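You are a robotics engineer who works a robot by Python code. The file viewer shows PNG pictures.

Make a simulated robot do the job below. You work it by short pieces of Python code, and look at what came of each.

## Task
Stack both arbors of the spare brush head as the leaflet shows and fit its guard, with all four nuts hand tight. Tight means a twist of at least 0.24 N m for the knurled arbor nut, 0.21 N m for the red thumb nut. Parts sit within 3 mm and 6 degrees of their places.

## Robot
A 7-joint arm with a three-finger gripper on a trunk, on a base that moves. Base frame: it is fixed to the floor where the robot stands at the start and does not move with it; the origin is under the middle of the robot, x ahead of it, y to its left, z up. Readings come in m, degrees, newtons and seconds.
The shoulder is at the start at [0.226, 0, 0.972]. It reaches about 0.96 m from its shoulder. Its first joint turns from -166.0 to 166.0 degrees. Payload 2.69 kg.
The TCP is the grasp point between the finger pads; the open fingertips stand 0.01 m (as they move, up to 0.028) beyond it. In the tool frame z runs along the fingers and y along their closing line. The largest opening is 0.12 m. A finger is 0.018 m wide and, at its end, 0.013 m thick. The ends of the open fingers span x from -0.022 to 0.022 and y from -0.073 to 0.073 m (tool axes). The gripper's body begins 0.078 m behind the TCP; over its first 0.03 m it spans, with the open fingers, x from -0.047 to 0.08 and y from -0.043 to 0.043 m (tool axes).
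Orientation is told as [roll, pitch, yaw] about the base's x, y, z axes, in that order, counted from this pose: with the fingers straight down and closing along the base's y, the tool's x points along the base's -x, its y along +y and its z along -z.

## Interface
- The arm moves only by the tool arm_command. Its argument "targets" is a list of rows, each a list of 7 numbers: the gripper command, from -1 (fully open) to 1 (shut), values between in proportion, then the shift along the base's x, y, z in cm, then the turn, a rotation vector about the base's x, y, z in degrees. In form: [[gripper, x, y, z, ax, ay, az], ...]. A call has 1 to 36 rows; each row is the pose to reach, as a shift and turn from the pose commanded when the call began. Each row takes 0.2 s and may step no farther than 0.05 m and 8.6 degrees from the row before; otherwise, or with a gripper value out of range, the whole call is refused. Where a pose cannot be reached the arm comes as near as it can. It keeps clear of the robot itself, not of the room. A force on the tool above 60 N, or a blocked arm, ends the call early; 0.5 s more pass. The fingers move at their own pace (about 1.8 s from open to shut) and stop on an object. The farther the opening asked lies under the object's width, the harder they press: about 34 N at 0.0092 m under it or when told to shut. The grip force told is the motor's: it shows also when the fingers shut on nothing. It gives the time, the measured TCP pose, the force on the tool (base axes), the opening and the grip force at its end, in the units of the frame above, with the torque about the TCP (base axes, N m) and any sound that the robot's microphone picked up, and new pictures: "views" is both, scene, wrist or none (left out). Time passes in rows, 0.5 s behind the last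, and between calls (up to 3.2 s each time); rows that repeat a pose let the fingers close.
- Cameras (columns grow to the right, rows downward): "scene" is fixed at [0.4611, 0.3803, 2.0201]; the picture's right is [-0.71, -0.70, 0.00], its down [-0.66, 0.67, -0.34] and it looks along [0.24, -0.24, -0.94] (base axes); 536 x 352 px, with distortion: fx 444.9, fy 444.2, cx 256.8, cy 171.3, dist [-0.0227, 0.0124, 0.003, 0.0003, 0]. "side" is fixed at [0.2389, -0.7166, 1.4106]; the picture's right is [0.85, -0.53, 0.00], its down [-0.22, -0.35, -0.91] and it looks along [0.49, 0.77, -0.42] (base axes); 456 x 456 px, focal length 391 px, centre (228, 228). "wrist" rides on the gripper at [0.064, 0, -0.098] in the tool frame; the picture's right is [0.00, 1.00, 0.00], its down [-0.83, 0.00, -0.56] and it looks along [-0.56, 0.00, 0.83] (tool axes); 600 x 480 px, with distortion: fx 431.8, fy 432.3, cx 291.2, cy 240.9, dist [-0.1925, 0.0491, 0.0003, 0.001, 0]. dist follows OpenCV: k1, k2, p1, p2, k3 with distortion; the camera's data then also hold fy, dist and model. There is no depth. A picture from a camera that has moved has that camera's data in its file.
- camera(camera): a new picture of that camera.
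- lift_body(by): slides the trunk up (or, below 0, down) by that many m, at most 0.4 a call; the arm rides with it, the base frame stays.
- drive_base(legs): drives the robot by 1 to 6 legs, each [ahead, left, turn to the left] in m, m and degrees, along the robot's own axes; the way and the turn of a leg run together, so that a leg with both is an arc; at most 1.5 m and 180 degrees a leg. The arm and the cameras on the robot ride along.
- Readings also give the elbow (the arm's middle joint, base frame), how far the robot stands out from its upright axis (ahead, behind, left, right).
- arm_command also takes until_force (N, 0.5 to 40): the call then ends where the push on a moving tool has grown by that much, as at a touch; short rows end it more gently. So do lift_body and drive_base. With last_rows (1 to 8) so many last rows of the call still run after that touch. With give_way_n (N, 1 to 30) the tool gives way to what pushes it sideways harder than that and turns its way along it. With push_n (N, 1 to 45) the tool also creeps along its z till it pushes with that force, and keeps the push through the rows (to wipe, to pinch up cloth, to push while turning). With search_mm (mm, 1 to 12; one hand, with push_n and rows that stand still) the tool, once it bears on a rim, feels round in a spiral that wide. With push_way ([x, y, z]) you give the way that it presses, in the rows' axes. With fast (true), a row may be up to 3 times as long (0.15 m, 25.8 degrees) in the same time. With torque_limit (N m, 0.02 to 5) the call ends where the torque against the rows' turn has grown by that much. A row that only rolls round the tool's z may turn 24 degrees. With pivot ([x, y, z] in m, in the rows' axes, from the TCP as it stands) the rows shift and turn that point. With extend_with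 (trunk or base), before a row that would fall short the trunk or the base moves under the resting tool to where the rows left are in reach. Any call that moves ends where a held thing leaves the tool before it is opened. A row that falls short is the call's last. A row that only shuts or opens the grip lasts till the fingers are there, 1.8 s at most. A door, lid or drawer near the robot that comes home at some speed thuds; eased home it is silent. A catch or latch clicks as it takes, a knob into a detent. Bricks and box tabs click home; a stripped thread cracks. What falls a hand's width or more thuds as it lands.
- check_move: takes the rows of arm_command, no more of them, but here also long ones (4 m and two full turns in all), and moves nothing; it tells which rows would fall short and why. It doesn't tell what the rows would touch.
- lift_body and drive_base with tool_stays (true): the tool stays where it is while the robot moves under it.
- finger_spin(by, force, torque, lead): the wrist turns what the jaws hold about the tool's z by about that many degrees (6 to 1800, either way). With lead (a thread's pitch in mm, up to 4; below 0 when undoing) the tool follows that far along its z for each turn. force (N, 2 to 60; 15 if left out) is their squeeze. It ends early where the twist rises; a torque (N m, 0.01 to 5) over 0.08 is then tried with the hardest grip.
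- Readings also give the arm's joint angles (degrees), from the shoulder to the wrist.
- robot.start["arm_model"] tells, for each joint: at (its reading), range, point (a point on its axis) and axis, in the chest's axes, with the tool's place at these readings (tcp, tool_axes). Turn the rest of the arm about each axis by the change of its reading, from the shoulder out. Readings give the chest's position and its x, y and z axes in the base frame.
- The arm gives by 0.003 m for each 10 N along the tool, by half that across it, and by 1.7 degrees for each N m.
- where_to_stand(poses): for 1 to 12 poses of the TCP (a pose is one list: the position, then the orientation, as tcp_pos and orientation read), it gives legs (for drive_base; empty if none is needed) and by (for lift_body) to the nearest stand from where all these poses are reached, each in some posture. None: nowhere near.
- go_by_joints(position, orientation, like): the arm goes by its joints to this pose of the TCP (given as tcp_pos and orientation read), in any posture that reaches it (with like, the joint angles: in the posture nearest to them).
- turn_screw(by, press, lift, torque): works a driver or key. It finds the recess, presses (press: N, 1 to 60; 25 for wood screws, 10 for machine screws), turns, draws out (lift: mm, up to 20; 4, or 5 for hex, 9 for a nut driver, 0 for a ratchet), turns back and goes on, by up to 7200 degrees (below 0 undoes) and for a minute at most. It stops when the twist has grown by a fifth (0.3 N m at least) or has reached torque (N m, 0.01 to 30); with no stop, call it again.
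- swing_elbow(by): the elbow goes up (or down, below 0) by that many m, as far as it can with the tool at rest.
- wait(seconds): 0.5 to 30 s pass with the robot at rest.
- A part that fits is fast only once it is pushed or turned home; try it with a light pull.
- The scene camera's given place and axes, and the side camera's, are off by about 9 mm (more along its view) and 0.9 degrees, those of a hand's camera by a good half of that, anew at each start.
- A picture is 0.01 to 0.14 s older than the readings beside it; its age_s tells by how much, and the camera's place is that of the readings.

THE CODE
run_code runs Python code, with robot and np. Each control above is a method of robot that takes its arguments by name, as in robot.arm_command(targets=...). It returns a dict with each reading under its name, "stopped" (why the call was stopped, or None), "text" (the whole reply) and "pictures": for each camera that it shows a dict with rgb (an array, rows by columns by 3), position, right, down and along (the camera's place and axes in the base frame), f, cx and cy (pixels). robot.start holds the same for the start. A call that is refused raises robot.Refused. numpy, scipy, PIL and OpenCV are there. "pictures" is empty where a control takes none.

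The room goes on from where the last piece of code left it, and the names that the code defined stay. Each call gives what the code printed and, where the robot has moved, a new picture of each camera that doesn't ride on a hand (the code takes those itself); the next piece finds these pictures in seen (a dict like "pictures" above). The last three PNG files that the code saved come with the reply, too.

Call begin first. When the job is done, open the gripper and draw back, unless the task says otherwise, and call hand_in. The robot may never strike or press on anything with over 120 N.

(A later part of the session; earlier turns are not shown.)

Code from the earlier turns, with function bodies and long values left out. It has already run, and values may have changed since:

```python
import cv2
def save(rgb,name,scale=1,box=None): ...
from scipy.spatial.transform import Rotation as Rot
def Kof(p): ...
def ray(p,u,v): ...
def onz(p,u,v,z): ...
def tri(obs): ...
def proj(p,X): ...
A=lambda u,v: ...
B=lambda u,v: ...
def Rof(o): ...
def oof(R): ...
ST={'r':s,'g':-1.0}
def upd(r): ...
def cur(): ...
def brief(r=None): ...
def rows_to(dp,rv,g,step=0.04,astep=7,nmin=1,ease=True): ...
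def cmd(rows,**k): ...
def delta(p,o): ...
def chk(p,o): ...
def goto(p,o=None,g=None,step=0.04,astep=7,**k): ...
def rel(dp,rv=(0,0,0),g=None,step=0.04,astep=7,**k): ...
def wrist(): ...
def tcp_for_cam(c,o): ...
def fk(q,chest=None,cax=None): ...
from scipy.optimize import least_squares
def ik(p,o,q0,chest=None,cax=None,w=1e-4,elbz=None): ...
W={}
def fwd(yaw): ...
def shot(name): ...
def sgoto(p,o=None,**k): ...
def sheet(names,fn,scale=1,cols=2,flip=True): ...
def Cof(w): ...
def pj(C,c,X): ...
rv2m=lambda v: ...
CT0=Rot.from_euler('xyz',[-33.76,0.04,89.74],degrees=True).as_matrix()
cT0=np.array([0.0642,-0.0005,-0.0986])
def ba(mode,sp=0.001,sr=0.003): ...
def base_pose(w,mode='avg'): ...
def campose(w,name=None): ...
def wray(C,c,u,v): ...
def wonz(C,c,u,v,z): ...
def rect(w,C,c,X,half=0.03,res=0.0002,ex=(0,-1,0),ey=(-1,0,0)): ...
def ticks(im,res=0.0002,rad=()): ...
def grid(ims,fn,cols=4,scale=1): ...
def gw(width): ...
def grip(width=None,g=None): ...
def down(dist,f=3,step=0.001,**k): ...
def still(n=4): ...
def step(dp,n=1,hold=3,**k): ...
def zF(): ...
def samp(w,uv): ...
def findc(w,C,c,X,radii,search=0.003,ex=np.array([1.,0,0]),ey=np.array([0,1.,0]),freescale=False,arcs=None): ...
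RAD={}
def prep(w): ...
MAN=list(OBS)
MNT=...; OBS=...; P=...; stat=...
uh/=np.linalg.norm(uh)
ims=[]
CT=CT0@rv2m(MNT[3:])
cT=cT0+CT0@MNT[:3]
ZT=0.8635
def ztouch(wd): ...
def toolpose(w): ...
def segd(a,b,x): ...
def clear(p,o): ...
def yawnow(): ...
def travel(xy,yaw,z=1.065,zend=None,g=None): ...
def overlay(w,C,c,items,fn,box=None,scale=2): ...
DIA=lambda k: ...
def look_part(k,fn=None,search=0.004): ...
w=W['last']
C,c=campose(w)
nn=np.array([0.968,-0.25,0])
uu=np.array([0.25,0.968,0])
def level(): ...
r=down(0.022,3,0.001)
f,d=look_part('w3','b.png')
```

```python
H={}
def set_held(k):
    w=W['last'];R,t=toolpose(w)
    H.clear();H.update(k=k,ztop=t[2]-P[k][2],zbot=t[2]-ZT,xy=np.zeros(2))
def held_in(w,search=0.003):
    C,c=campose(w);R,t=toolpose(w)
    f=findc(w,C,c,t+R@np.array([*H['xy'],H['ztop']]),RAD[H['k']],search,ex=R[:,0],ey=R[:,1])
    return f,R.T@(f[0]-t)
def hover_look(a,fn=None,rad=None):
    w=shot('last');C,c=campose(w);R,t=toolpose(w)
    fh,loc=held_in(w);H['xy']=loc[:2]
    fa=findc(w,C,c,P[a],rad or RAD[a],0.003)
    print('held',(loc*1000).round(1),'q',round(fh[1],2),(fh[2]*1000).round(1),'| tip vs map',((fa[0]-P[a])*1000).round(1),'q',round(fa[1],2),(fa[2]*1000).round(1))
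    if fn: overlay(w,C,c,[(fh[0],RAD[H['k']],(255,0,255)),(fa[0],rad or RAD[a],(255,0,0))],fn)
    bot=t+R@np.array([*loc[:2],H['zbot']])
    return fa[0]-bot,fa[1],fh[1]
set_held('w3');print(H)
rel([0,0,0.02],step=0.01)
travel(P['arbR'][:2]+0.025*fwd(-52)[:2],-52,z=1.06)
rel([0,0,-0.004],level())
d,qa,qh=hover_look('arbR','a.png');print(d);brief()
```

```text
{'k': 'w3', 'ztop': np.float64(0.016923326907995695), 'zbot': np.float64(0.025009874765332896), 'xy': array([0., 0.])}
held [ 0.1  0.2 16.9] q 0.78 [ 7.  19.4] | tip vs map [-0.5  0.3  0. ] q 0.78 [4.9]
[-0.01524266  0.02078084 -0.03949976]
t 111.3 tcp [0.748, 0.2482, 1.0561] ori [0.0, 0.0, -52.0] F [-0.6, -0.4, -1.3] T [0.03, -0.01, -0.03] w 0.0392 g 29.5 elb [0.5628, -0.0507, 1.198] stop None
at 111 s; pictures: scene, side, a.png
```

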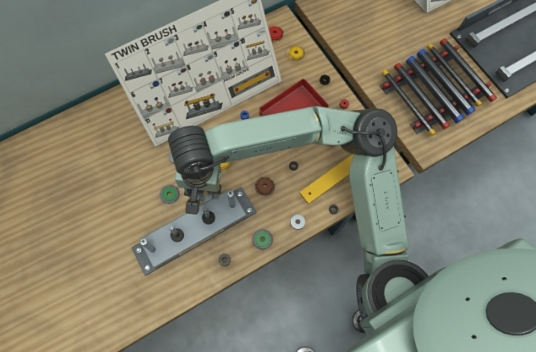

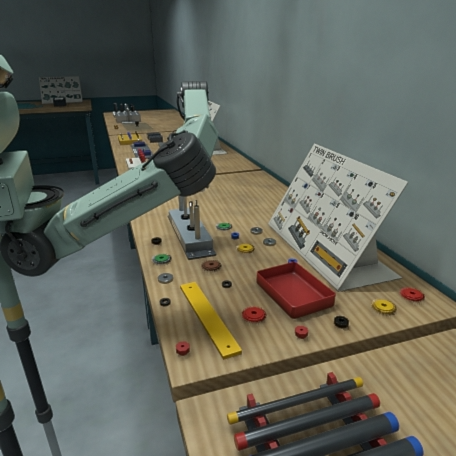

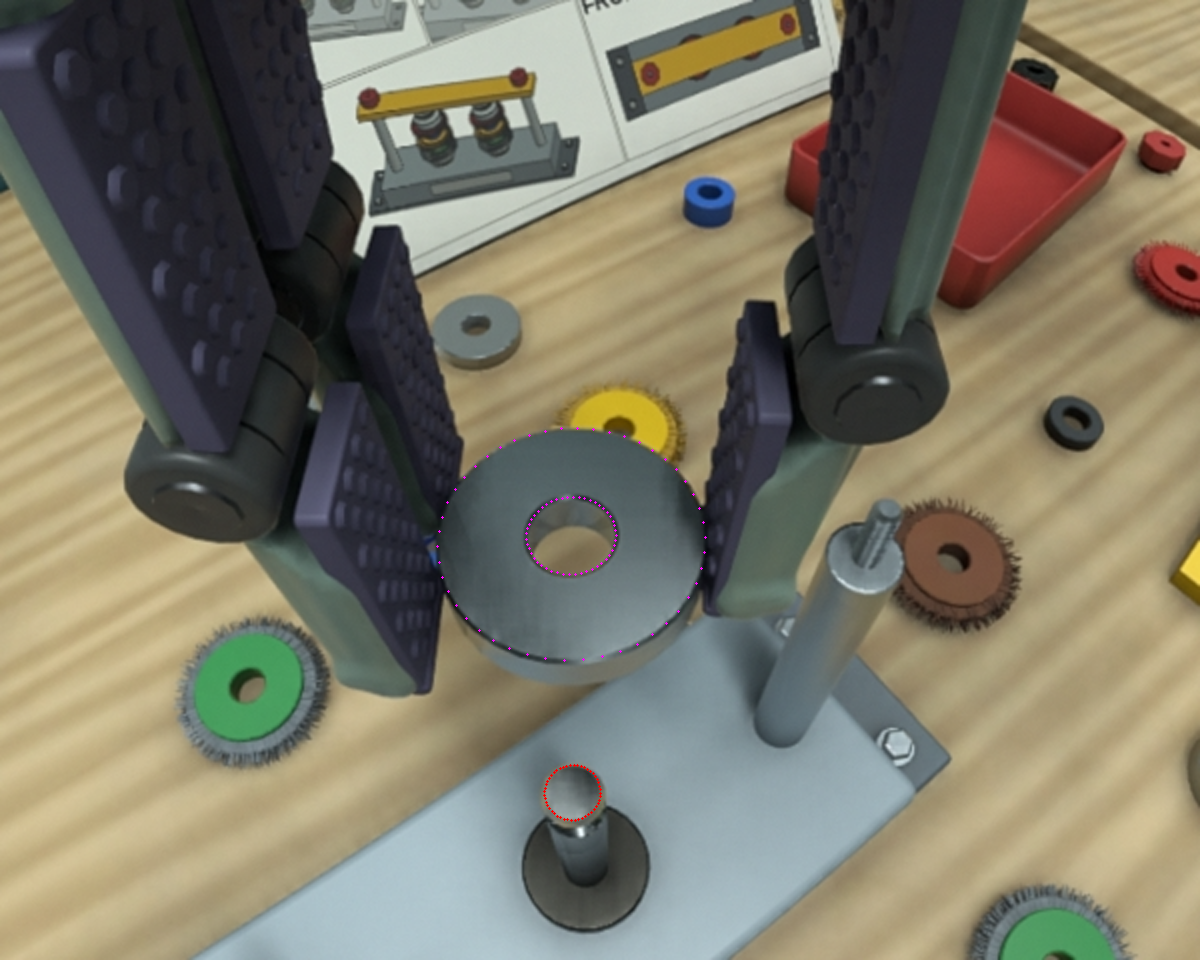

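```python
rel([d[0],d[1],0],step=0.02);rel([0,0,d[2]+0.003],step=0.015)
def pre_look(a,fn=None):
    w=shot('last');C,c=campose(w);R,t=toolpose(w)
    bot=t+R@np.array([*H['xy'],H['zbot']])
    print('by readings: tip - part bottom',((P[a]-bot)*1000).round(1))
    X=bot.copy();X[2]=P[a][2];Xc=bot.copy();Xc[2]=0.911
    return overlay(w,C,c,[(X,[0.005],(255,0,0)),(Xc,[0.016],(0,255,0))],fn,box=(180,190,400,420),scale=4)
pre_look('arbR','a.png');brief()
```

```text
by readings: tip - part bottom [ 0.1 -1.  -2.3]
t 113.6 tcp [0.7336, 0.2697, 1.019] ori [0.0, 0.0, -52.0] F [-0.2, 1.5, -0.4] T [0.0, -0.02, -0.04] w 0.0392 g 30.0 elb [0.5732, -0.0496, 1.1888] stop None
at 114 s; pictures: scene, side, a.png
```

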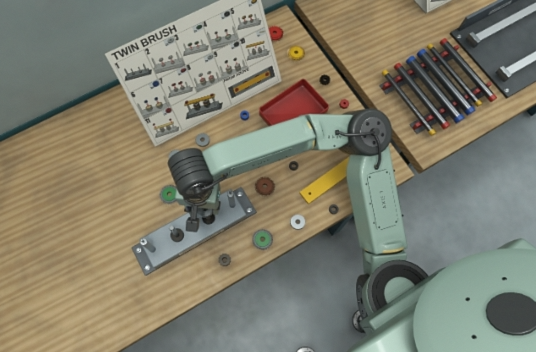

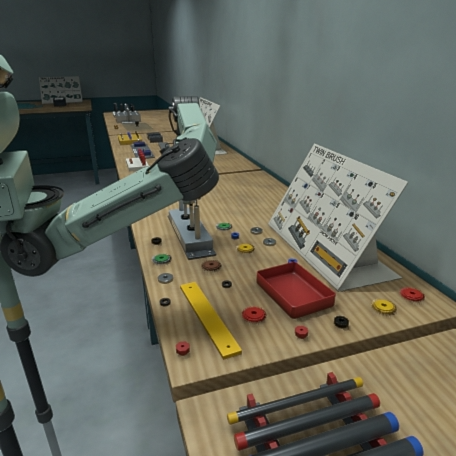

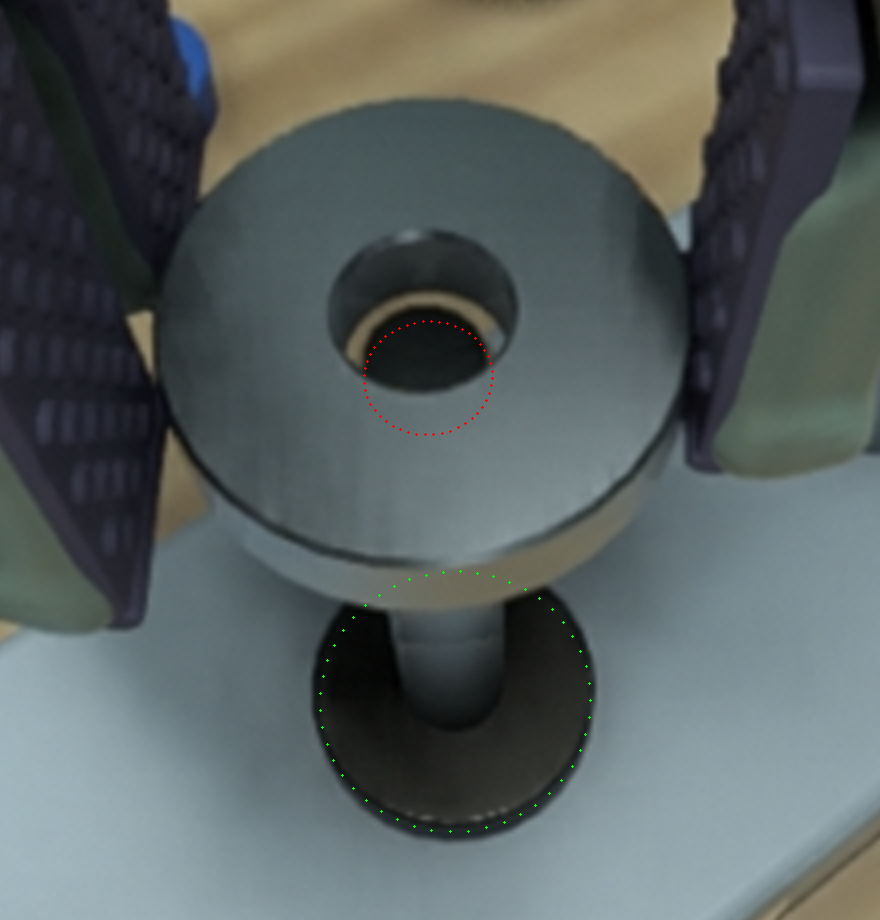

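```python
GONE={'w3'}
def localize(w,verbose=True,extra=()):
    C,c=campose(w);obs=[]
    for k in RAD:
        if k in GONE or k not in P: continue
        if np.linalg.norm(P[k]-c)>0.42: continue
        f=findc(w,C,c,P[k],RAD[k],0.002)
        if f is not None and f[1]>(0.5 if len(RAD[k])>1 else 0.7): obs.append((k,pj(C,c,f[0])[0],f[1]))
    if len(obs)<2:
        if verbose: print('localize: few',[o[0] for o in obs])
        return C,c
    X=np.array([P[o[0]] for o in obs]);U=np.array([o[1] for o in obs])
    f=lambda x:np.r_[((pj(rv2m(x[3:])@C,c+x[:3],X)-U)/0.35).ravel(),x[:3]/0.0005,x[3:]/0.0009]
    r=least_squares(f,np.zeros(6),x_scale=1e-3,loss='soft_l1')
    if verbose: print('localize',[o[0] for o in obs],'shift',(r.x[:3]*1000).round(2),np.degrees(r.x[3:]).round(2),'res',(r.fun[:-6]*0.35).round(1))
    w['C'],w['c']=rv2m(r.x[3:])@C,c+r.x[:3]
    return w['C'],w['c']
w=W['last'];localize(w);R,t=toolpose(w);print((P['arbR']-(t+R@np.array([*H['xy'],H['zbot']])))*1000)
# collar geometry from the survey
for a in ('arbR','arbL'):
  for z in (0.907,0.909,0.911,0.913):
    out=[]
    for n in ['s0','s1','s2','s3','s4','s5','s6','s7']:
        C,c=campose(W[n],n);X=P[a].copy();X[2]=z
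        f=findc(W[n],C,c,X,[0.017],0.002);v=(X-c)[:2];v/=np.linalg.norm(v)
        out.append([(f[0]-X)[:2]@v*1000,f[2][0]*1000,f[1]])
    print(a,z,np.mean(out,0).round(2))
```

```text
localize ['arbL', 'blk1', 'brown', 'greenA', 'greenB', 'w2', 'yelA'] shift [-1.06 -0.09  0.06] [-0.    0.03  0.06] res [-0.1  0.  -0.2  0.2  0.1 -0.2  0.3 -0.  -0.4  0.1  0.2  0.   0.2 -0.3]
[ 1.21704212 -0.99657252 -2.31102777]
arbR 0.907 [ 1.84 17.04  0.61]
arbR 0.909 [ 0.63 16.92  0.62]
arbR 0.911 [-0.51 16.85  0.6 ]
arbR 0.913 [-1.35 16.73  0.62]
arbL 0.907 [ 1.34 17.02  0.59]
arbL 0.909 [ 0.83 16.96  0.6 ]
arbL 0.911 [-0.51 16.96  0.58]
arbL 0.913 [-1.76 16.85  0.58]
at 114 s; pictures: none, as the robot has not moved
```

```python
def off_now(a,verbose=False):
    w=shot('last');localize(w,verbose);R,t=toolpose(w)
    return P[a]-(t+R@np.array([*H['xy'],H['zbot']]))
def align(a,tol=0.0004,n=5,e=None):
    for i in range(n):
        if e is None: e=off_now(a)
        print(' off',(e*1000).round(2))
        if np.hypot(*e[:2])<tol: break
        step([e[0],e[1],0],hold=1);e=None
    return e
e=align('arbR')
pre_look('arbR','a.png');brief()
```

```text
off [ 1.19 -1.02 -2.37]
 off [-0.24  0.46 -2.07]
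 off [ 0.43 -0.33 -2.77]
 off [-0.25  0.46 -2.65]
 off [-0.33  0.38 -2.52]
by readings: tip - part bottom [ 0.6 -0.6 -3.6]
t 119.1 tcp [0.7318, 0.2695, 1.0197] ori [0.0, 0.0, -52.0] F [-0.9, 1.0, -1.5] T [0.02, -0.04, -0.02] w 0.0392 g 29.2 elb [0.5703, -0.0489, 1.1879] stop None
at 119 s; pictures: scene, side, a.png
```

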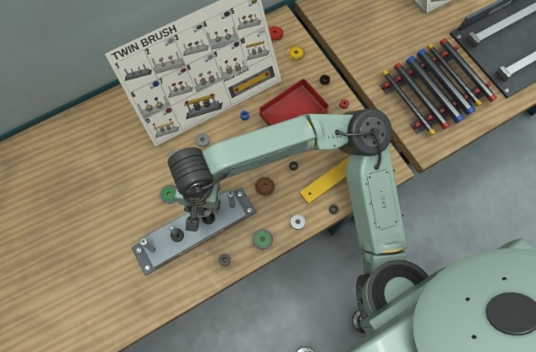

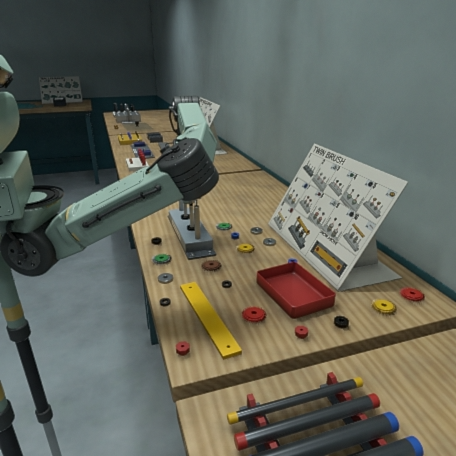

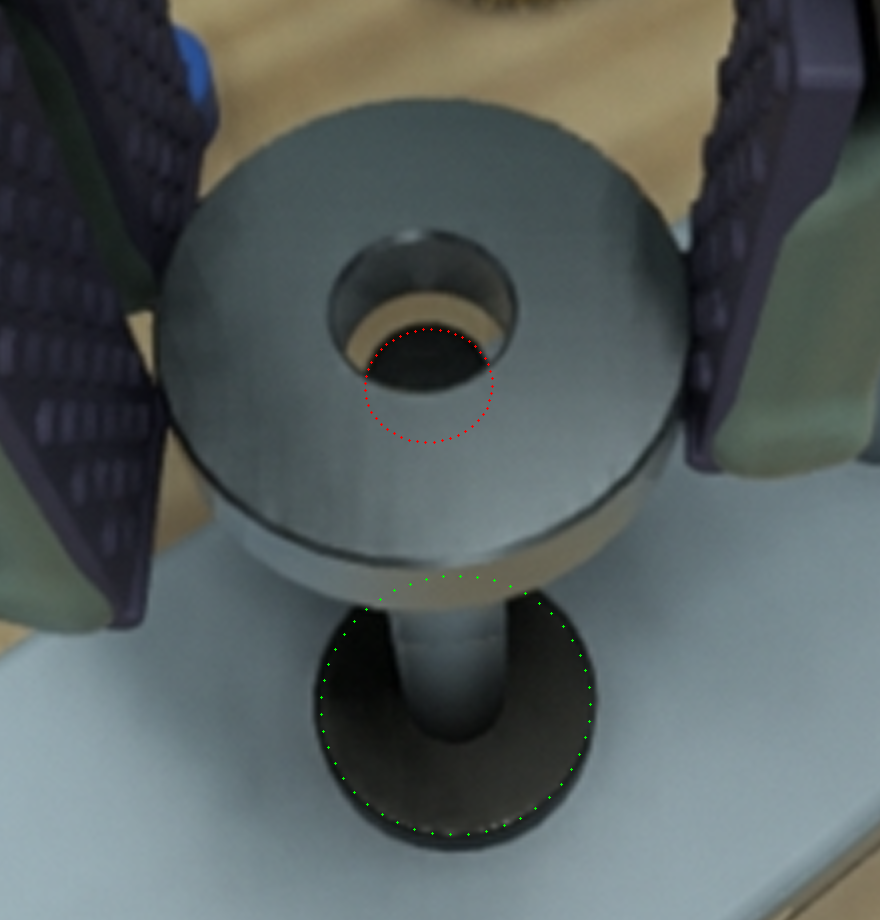

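```python
r=down(0.014,4,0.001);brief()
if r['stopped'] is None:
    r=down(0.060,5,0.003);brief()
    shot('last');save(W['last']['rgb'][::-1,::-1],'a.png',2)
    print(fk(r['joint angles'])[0],'part bottom',r['tcp_pos'][2]-H['zbot'])
```

```text
t 122.3 tcp [0.7326, 0.2688, 1.0061] ori [0.0, 0.0, -52.0] F [-1.1, -0.5, -0.1] T [0.03, 0.01, -0.02] w 0.0392 g 29.7 elb [0.5726, -0.0503, 1.1811] stop None
t 123.3 tcp [0.734, 0.2694, 1.0056] ori [0.0, 0.0, -52.0] F [0.9, -0.1, 1.0] T [0.02, 0.01, 0.01] w 0.0392 g 29.6 elb [0.5735, -0.048, 1.1819] stop stopped in row 3: the force on the tool changed by as much as was asked; the commanded pose now lies on the row's line, as far along as the tool got
[0.73330783 0.26835425 1.00529487] part bottom 0.9805901252346672
at 124 s; pictures: scene, side, a.png
```

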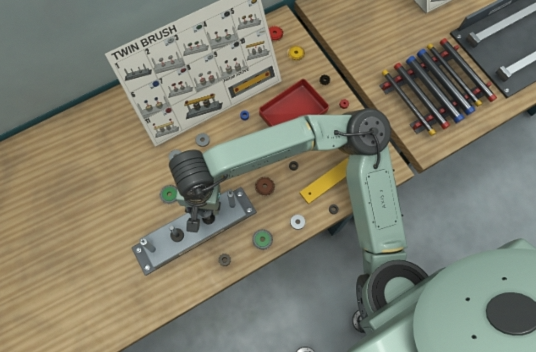

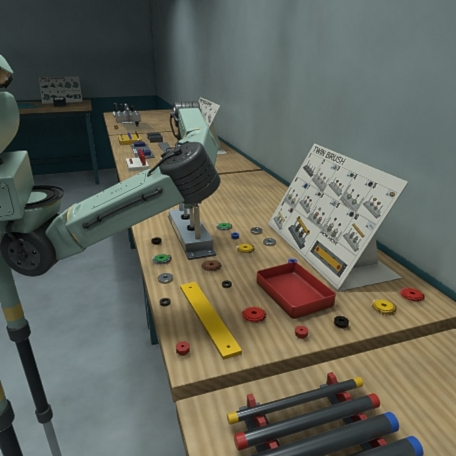

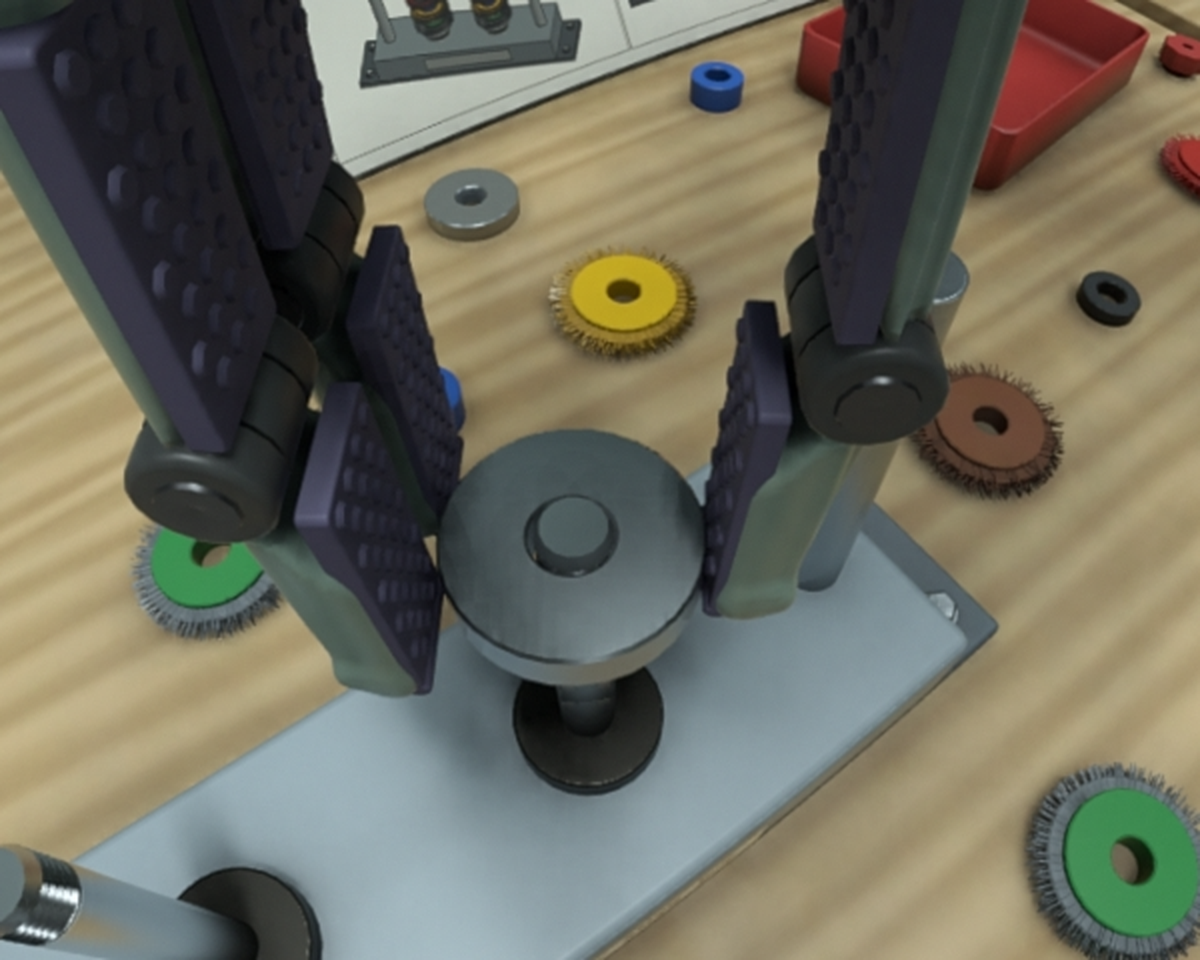

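```python
def direct(a,w=None):
    w=w or W['last'];localize(w,False);C,c=campose(w);R,t=toolpose(w)
    fh,loc=held_in(w,0.0015);fa=findc(w,C,c,P[a],RAD[a],0.002)
    print('held',(loc*1000).round(2),round(fh[1],2),(fh[2]*1000).round(2),'tip-map',((fa[0]-P[a])*1000).round(2),round(fa[1],2),'tip-held',((fa[0]-fh[0])*1000).round(2),'map-held',((P[a]-fh[0])*1000).round(2))
    return fa[0]-fh[0],overlay(w,C,c,[(fh[0],fh[2],(255,0,255)),(fa[0],fa[2],(255,0,0))],None,box=(200,200,370,350),scale=6)
e,im=direct('arbR');save(im,'a.png')
```

```text
held [ 0.44  0.28 16.92] 0.64 [ 6.73 19.74] tip-map [0.01 0.01 0.  ] 1.0 tip-held [-0.38 -0.31  2.9 ] map-held [-0.39 -0.32  2.9 ]
at 124 s; pictures: a.png
```

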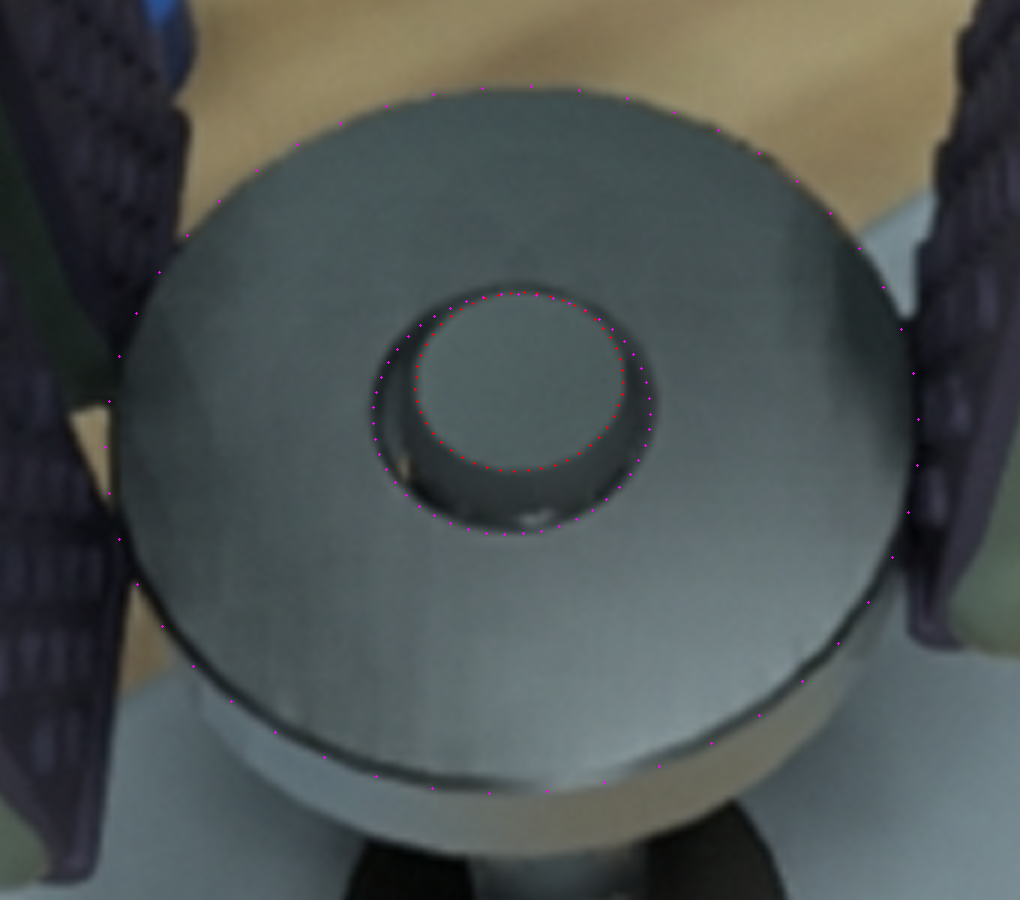

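```python
step([e[0],e[1],0.001],hold=1)
shot('last');e,im=direct('arbR');save(im,'a.png')
r=down(0.008,4,0.001);brief();print('part bottom',r['tcp_pos'][2]-H['zbot'])
```

```text
held [ 0.5   0.16 16.92] 0.6 [ 6.58 19.78] tip-map [-0.    0.03  0.  ] 1.0 tip-held [0.49 0.24 2.12] map-held [0.49 0.21 2.12]
t 126.1 tcp [0.7333, 0.2682, 1.0054] ori [0.0, 0.0, -52.0] F [-0.8, -0.1, 0.7] T [-0.02, 0.01, -0.02] w 0.0392 g 29.7 elb [0.5728, -0.0512, 1.1837] stop stopped in row 4: the force on the tool changed by as much as was asked; the commanded pose now lies on the row's line, as far along as the tool got
part bottom 0.9803901252346672
at 126 s; pictures: scene, side, a.png
```

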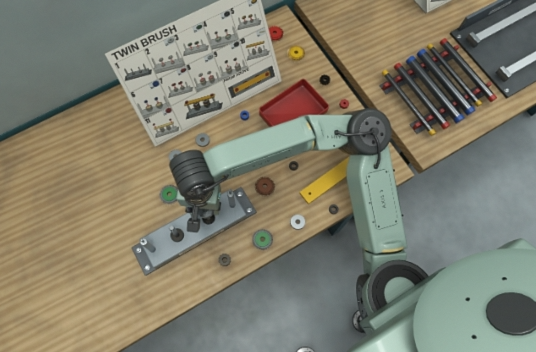

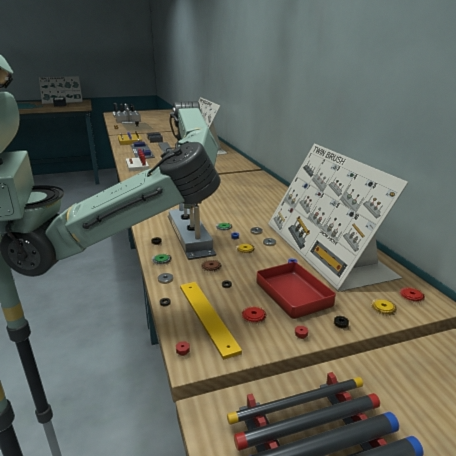

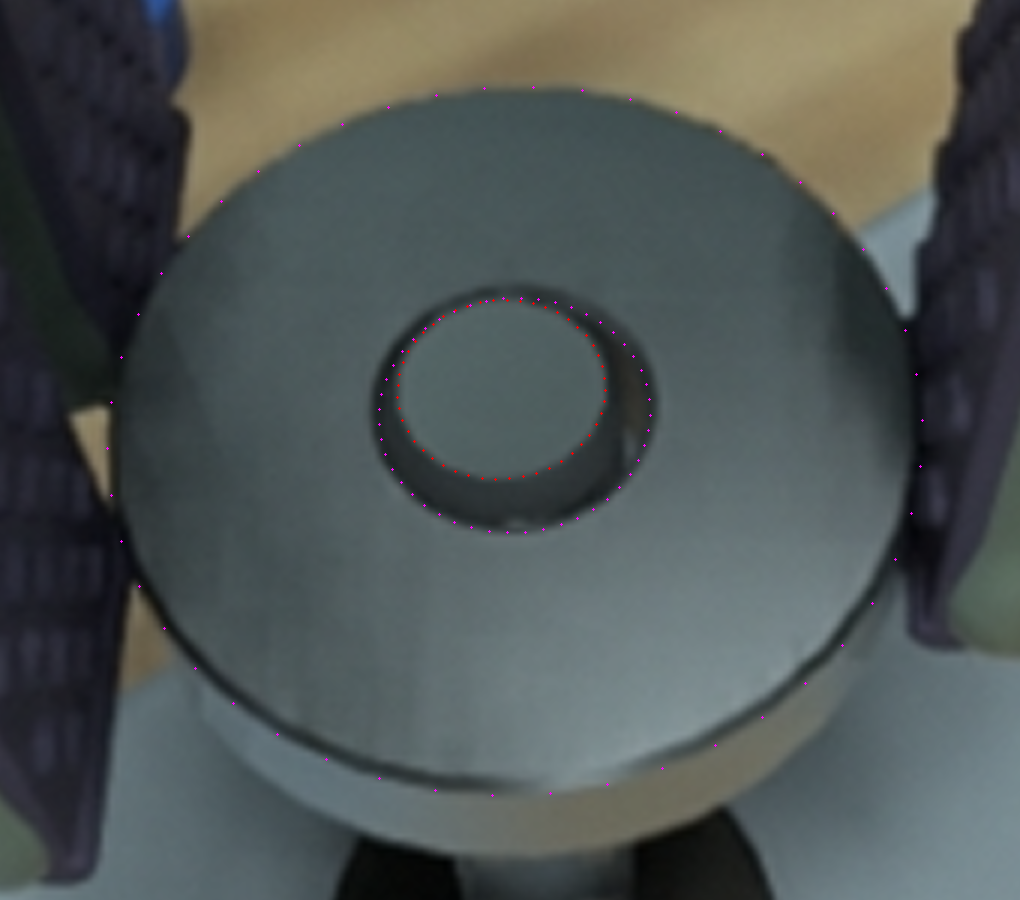

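```python
step([0,0,0.0012],hold=1)
for i in range(5):
    shot('last');e,im=direct('arbR')
    if np.hypot(*e[:2])<0.0002: break
    step([0.6*e[0],0.6*e[1],0],hold=1)
save(im,'a.png')
r=down(0.008,4,0.001);brief();print('part bottom',r['tcp_pos'][2]-H['zbot'])
shot('last');e,im=direct('arbR');save(im,'b.png')
```

```text
held [ 0.44  0.17 16.92] 0.64 [ 6.66 19.75] tip-map [0.03 0.04 0.  ] 1.0 tip-held [ 0.93 -0.45  1.29] map-held [ 0.9  -0.49  1.29]
held [ 0.06  0.2  16.92] 0.85 [ 6.92 19.39] tip-map [0.01 0.04 0.  ] 1.0 tip-held [-0.15  0.6   1.76] map-held [-0.16  0.56  1.76]
held [ 0.06  0.2  16.92] 0.86 [ 6.92 19.39] tip-map [0.   0.04 0.  ] 1.0 tip-held [-0.15  0.61  1.78] map-held [-0.15  0.57  1.78]
held [ 0.06  0.21 16.92] 0.74 [ 6.93 19.39] tip-map [0.04 0.06 0.  ] 1.0 tip-held [-0.09 -0.63  1.93] map-held [-0.12 -0.68  1.93]
held [ 0.48  0.22 16.92] 0.58 [ 6.58 19.75] tip-map [ 0.04 -0.02  0.  ] 1.0 tip-held [ 0.2  -1.02  1.04] map-held [ 0.16 -0.99  1.04]
t 133.2 tcp [0.7325, 0.2687, 1.0046] ori [0.0, 0.0, -52.0] F [0.3, -1.2, -0.2] T [0.01, -0.01, 0.0] w 0.0392 g 29.6 elb [0.5708, -0.0513, 1.1823] stop stopped in row 5: the force on the tool changed by as much as was asked; the commanded pose now lies on the row's line, as far along as the tool got
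part bottom 0.979590125234667
held [ 0.48  0.2  16.92] 0.63 [ 6.66 19.75] tip-map [-0.02  0.01  0.  ] 1.0 tip-held [0.17 0.21 2.78] map-held [0.19 0.2  2.78]
at 134 s; pictures: scene, side, a.png, b.png
```

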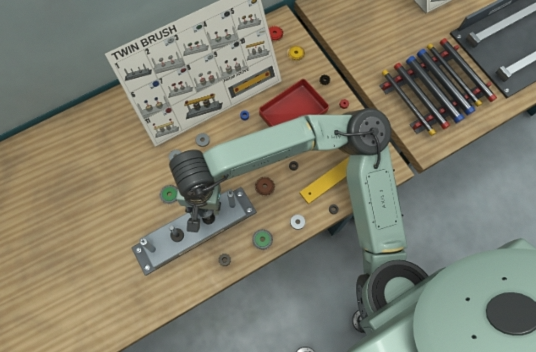

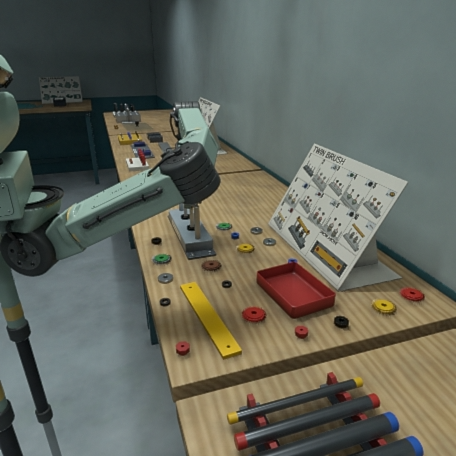

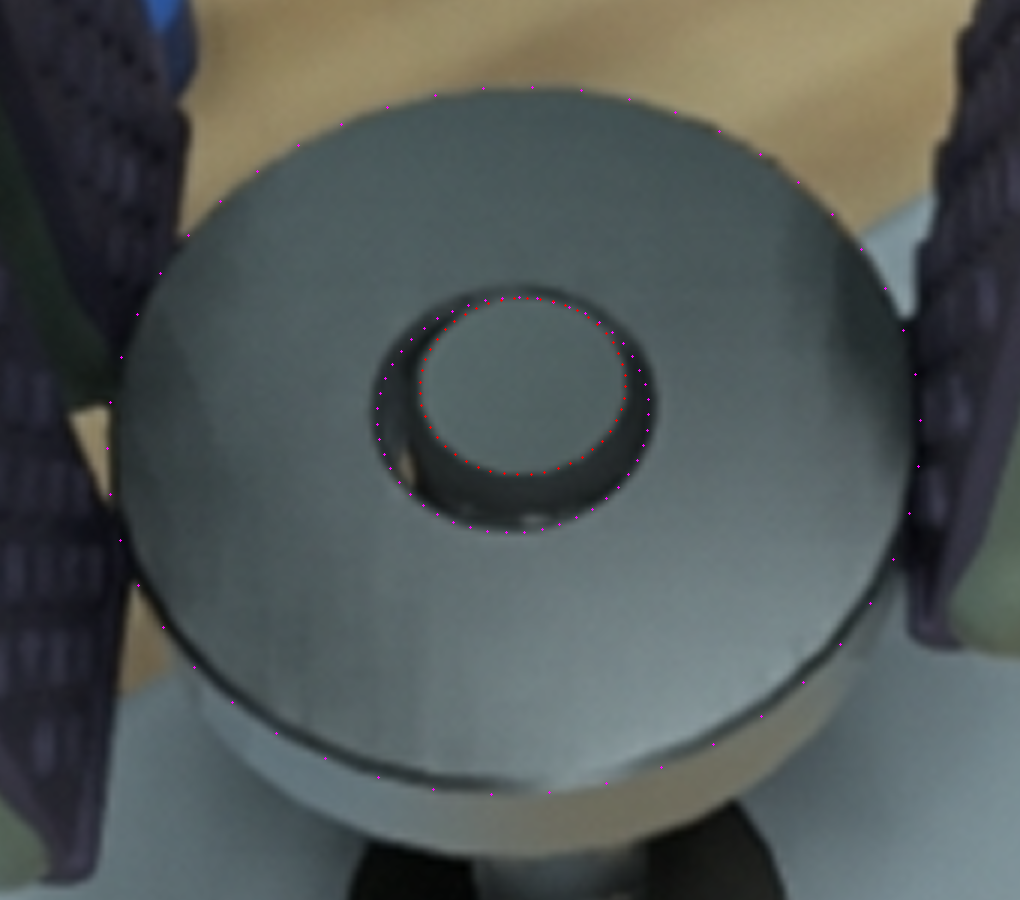

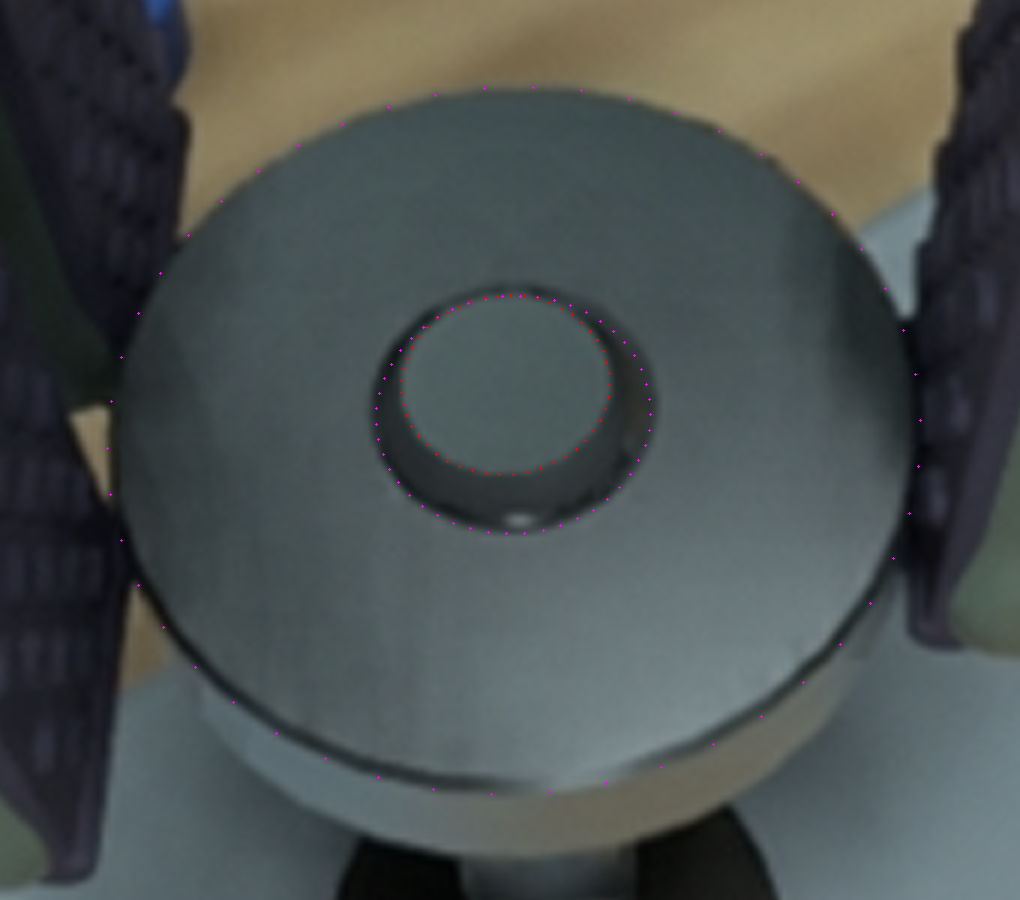

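```python
r=cmd([[ST['g'],0,0,0,0,0,0]]*5,push_n=6,search_mm=1.5);print(r['text'])
print('part bottom',r['tcp_pos'][2]-H['zbot'])
shot('last');save(W['last']['rgb'][::-1,::-1],'a.png',2)
```

```text
time_s: 142.4
tcp_pos: [0.7332, 0.2685, 0.9359]
orientation: [0.0, 0.0, -52.0]
force: [-0.2, -0.6, 5.6]
mean force: [0.03, -0.12, 0.57]
wrist_torque: [-0.03, 0.04, 0.01]
width: 0.0392
grip_force: 29.3
joint angles: [25.6, 109.1, -81.9, 108.9, -69.4, 91.2, -57.5]
elbow: [0.5815, -0.0583, 1.1511]
joints allow a turn about the tool's z of: [230.0, -120.0]
the tool went since the first touch: [0.0002, 0.0008, -0.0688]
trunk travel left (down, up): [-0.607, 0.006]
robot x, y, heading: [0.0794, 0.1916, -14.5]
stands out: [0.658, 0.306, 0.306, 0.306]
chest position: [0.2028, 0.1564, 1.029]
chest axes: [[0.9684, -0.2494, 0.0003], [0.2494, 0.9684, 0.0001], [-0.0003, -0.0001, 1.0]]
part bottom 0.9108901252346671
at 143 s; pictures: scene, side, a.png
```

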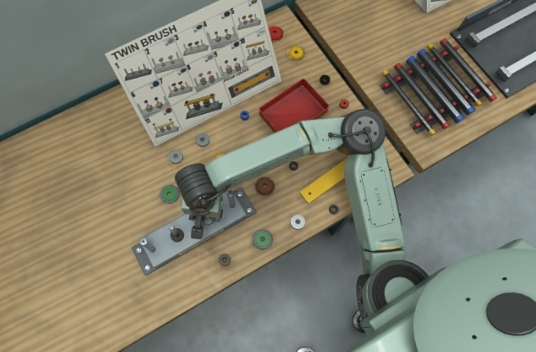

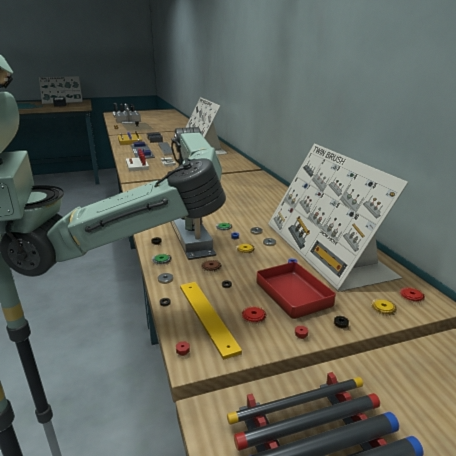

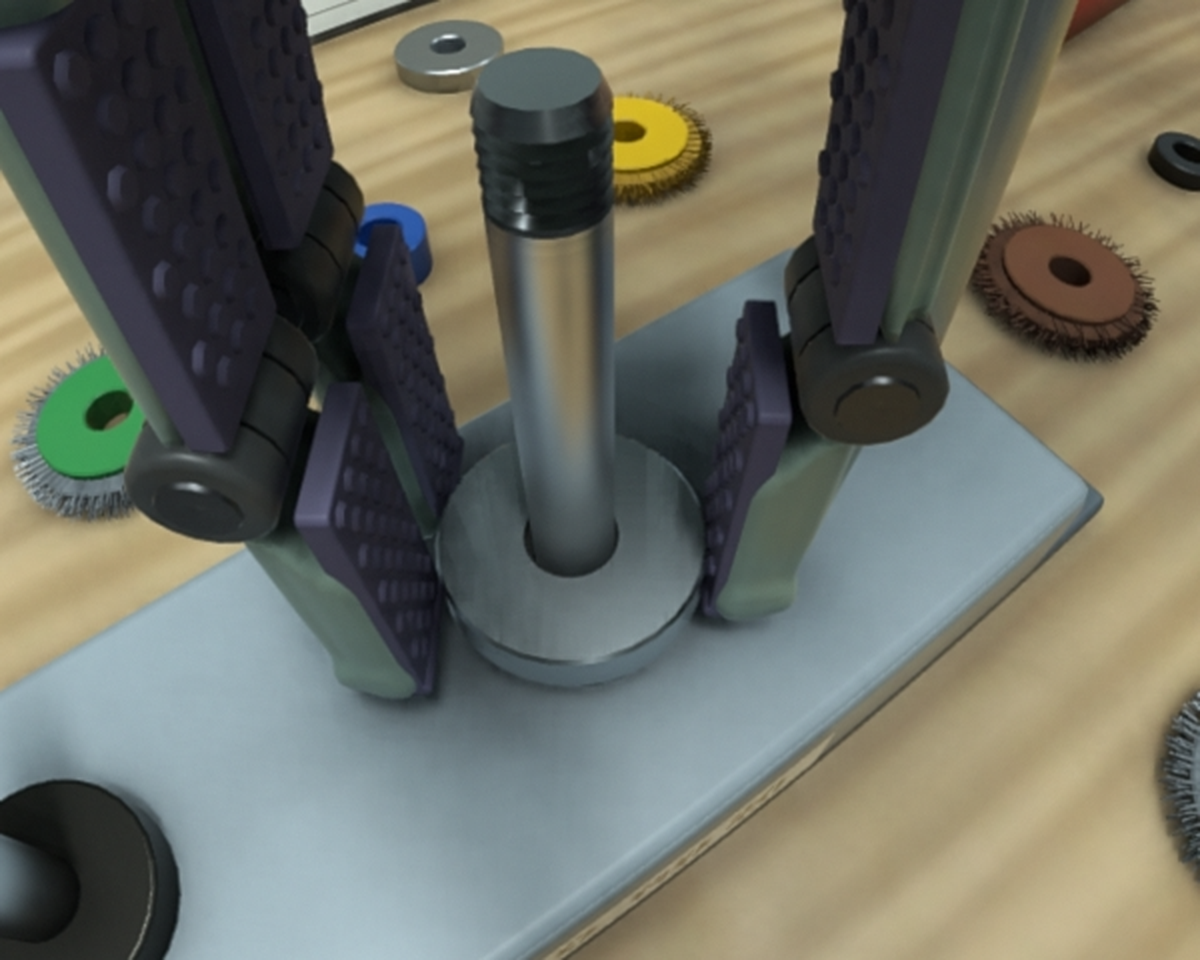

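```python
W['thrR']=W['last']
STACK={'arbR':[],'arbL':[]}
SEAT={'arbR':0.9105,'arbL':0.9105}
def release(wopen):
    step([0,0,0.0012],hold=1)
    grip(wopen);p,_=cur()
    sgoto([p[0],p[1],1.065],step=0.025)
release(0.049);brief()
STACK['arbR'].append('w3');SEAT['arbR']+=0.008
def pick(k,yaw,extra=0.014,lift=0.0013,under=0.010,zt=1.065):
    D=DIA(k)
    print('clear',clear([*P[k][:2],0.889],[0,0,yaw]))
    travel(P[k][:2],yaw,z=zt,g=gw(D+extra))
    sgoto([*P[k][:2],0.912],[0,0,yaw])
    f,d=look_part(k);assert f[1]>0.45 and np.hypot(*d[:2])<0.006
    rel([d[0],d[1],-0.008],level())
    f,d=look_part(k)
    if np.hypot(*d[:2])>0.0009: step([d[0],d[1],0],hold=1)
    r=down(0.022,3,0.001);print('touch',r['stopped'] is not None,zF())
    assert r['stopped'] and abs(r['tcp_pos'][2]-ztouch(D+extra))<0.003
    step([0,0,lift],hold=1)
    grip(D-under);still(1)
    w=shot('last');GONE.add(k);localize(w,False);set_held(k);fh,loc=held_in(w);H['xy']=loc[:2]
    print('held',(loc*1000).round(1),round(fh[1],2),(fh[2]*1000).round(1),'zbot',round(H['zbot'],4),'w',ST['r']['width'],'g',ST['r']['grip_force'])
    H['w']=ST['r']['width'];H['th']=P[k][2]-ZT
    im=overlay(w,*campose(w),[(fh[0],fh[2],(255,0,255))],None,scale=1)
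    assert ST['r']['grip_force']>10 and ST['r']['width']>D-0.008
    rel([0,0,0.02],step=0.01)
    return im
def approach(a,yaw):
    print('clear',clear([*P[a][:2],SEAT[a]+0.025],[0,0,yaw]))
    travel(P[a][:2]+0.027*fwd(yaw)[:2],yaw,z=1.06)
    d,qa,qh=hover_look(a);assert qh>0.45
    if qa<0.55: d=off_now(a)
    rel([d[0],d[1],0],level(),step=0.02);rel([0,0,d[2]+0.003],step=0.015)
    e=align(a,0.0007,4)
    return e
def insert(a):
    r=down(0.018,4,0.001);zb=r['tcp_pos'][2]-H['zbot'];print('entry',r['stopped'] is not None,round(zb,4))
    for i in range(3):
        if r['stopped'] is None:
            dist=zb-SEAT[a]+0.004
            r=down(dist,5,0.002);zb=r['tcp_pos'][2]-H['zbot'];print('slide',r['stopped'] is not None,round(zb,4),r['force'])
        if zb<SEAT[a]+0.0025: break
        r=cmd([[ST['g'],0,0,0,0,0,0]]*5,push_n=5,search_mm=2 if zb>0.988 else 1.5);zb=r['tcp_pos'][2]-H['zbot']
        print('search',[l for l in r['text'].split('\n') if 'first touch' in l or 'sound' in l or 'heard' in l],r['stopped'],round(zb,4),r['force'])
        if zb<SEAT[a]+0.0025: break
    w=shot('last');fh,loc=held_in(w);print('seat expected',round(SEAT[a],4),'got',round(zb,4),'held now',(loc*1000).round(1),round(fh[1],2),'w',ST['r']['width'],'F',ST['r']['force'])
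    return zb,np.ascontiguousarray(w['rgb'][::-1,::-1])
im1=pick('w4',-52)
e=approach('arbL',-52);im2=pre_look('arbL');save(im1,'a.png');save(im2,'b.png')
```

```text
t 145.7 tcp [0.733, 0.2691, 1.0654] ori [-0.4, -0.1, -51.9] F [0.3, 0.0, 0.0] T [0.02, 0.0, -0.02] w 0.049 g 0.1 elb [0.5699, -0.0384, 1.2038] stop None
clear (np.float64(0.155), array([ 66.,  98., -72., 145., -71.,  93., -61.]), np.float64(0.0), array([ 0.396, -0.211,  1.091]))
w4 seen [0.5675 0.106  0.8721] q 0.76 r [ 6.9 19.3] rel tool mm [  0.2   1.3 -40.1]
w4 seen [0.5666 0.1063 0.8721] q 0.66 r [ 6.6 19.7] rel tool mm [  0.1   0.1 -33.9]
touch True (0.8879, np.float64(0.8873), [-0.7, 0.0, 1.5])
held [-0.7  0.4 16.9] 0.74 [ 6.5 19.9] zbot 0.0255 w 0.0393 g 27.3
clear (np.float64(0.081), array([ 10., 105., -82.,  98., -74.,  96., -53.]), np.float64(0.0), array([0.631, 0.019, 1.126]))
Traceback (most recent call last):
  File "code31", line 52, in <module>
    e=approach('arbL',-52);im2=pre_look('arbL');save(im1,'a.png');save(im2,'b.png')
  File "code31", line 34, in approach
    d,qa,qh=hover_look(a);assert qh>0.45
            ~~~~~~~~~~^^^
  File "code22", line 14, in hover_look
    print('held',(loc*1000).round(1),'q',round(fh[1],2),(fh[2]*1000).round(1),'| tip vs map',((fa[0]-P[a])*1000).round(1),'q',round(fa[1],2),(fa[2]*1000).round(1))
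                                                                                               ~~^^^
TypeError: 'NoneType' object is not subscriptable
at 160 s; pictures: scene, side
```

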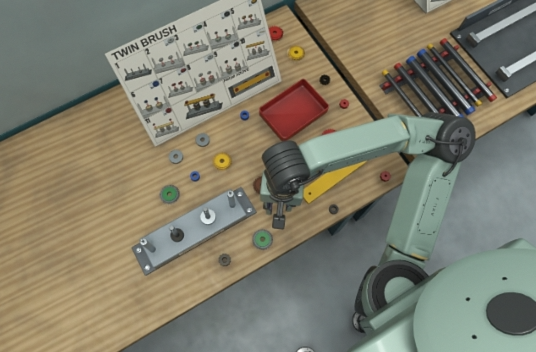

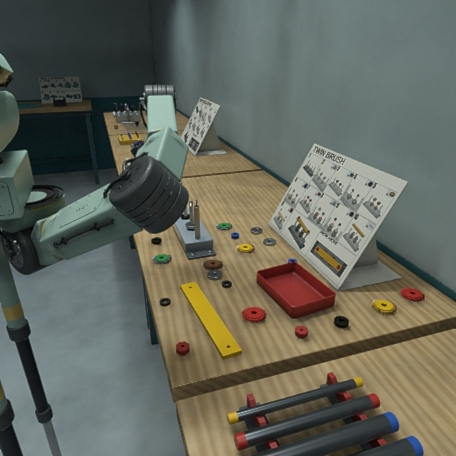

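```python
print(ST['r']['text'])
save(W['last']['rgb'][::-1,::-1],'a.png',2);save(im1,'b.png',2)
save(seen['side']['rgb'],'c.png',5,(130,170,330,340))
```

```text
time_s: 160.2
tcp_pos: [0.6053, 0.1502, 1.06]
orientation: [-0.6, 0.2, -52.0]
force: [0.0, -0.1, -0.6]
mean force: [-0.1, 0.19, -0.24]
wrist_torque: [0.01, 0.04, -0.04]
width: 0.0302
grip_force: 0.1
joint angles: [53.9, 113.7, -55.1, 122.9, -50.0, 103.3, -61.2]
elbow: [0.4461, -0.1558, 1.1955]
trunk travel left (down, up): [-0.608, 0.005]
robot x, y, heading: [0.0794, 0.1916, -14.5]
stands out: [0.565, 0.306, 0.306, 0.308]
chest position: [0.2047, 0.1567, 1.0299]
chest axes: [[0.9684, -0.2493, 0.0], [0.2493, 0.9684, 0.0001], [-0.0001, -0.0001, 1.0]]
at 160 s; pictures: a.png, b.png, c.png
```

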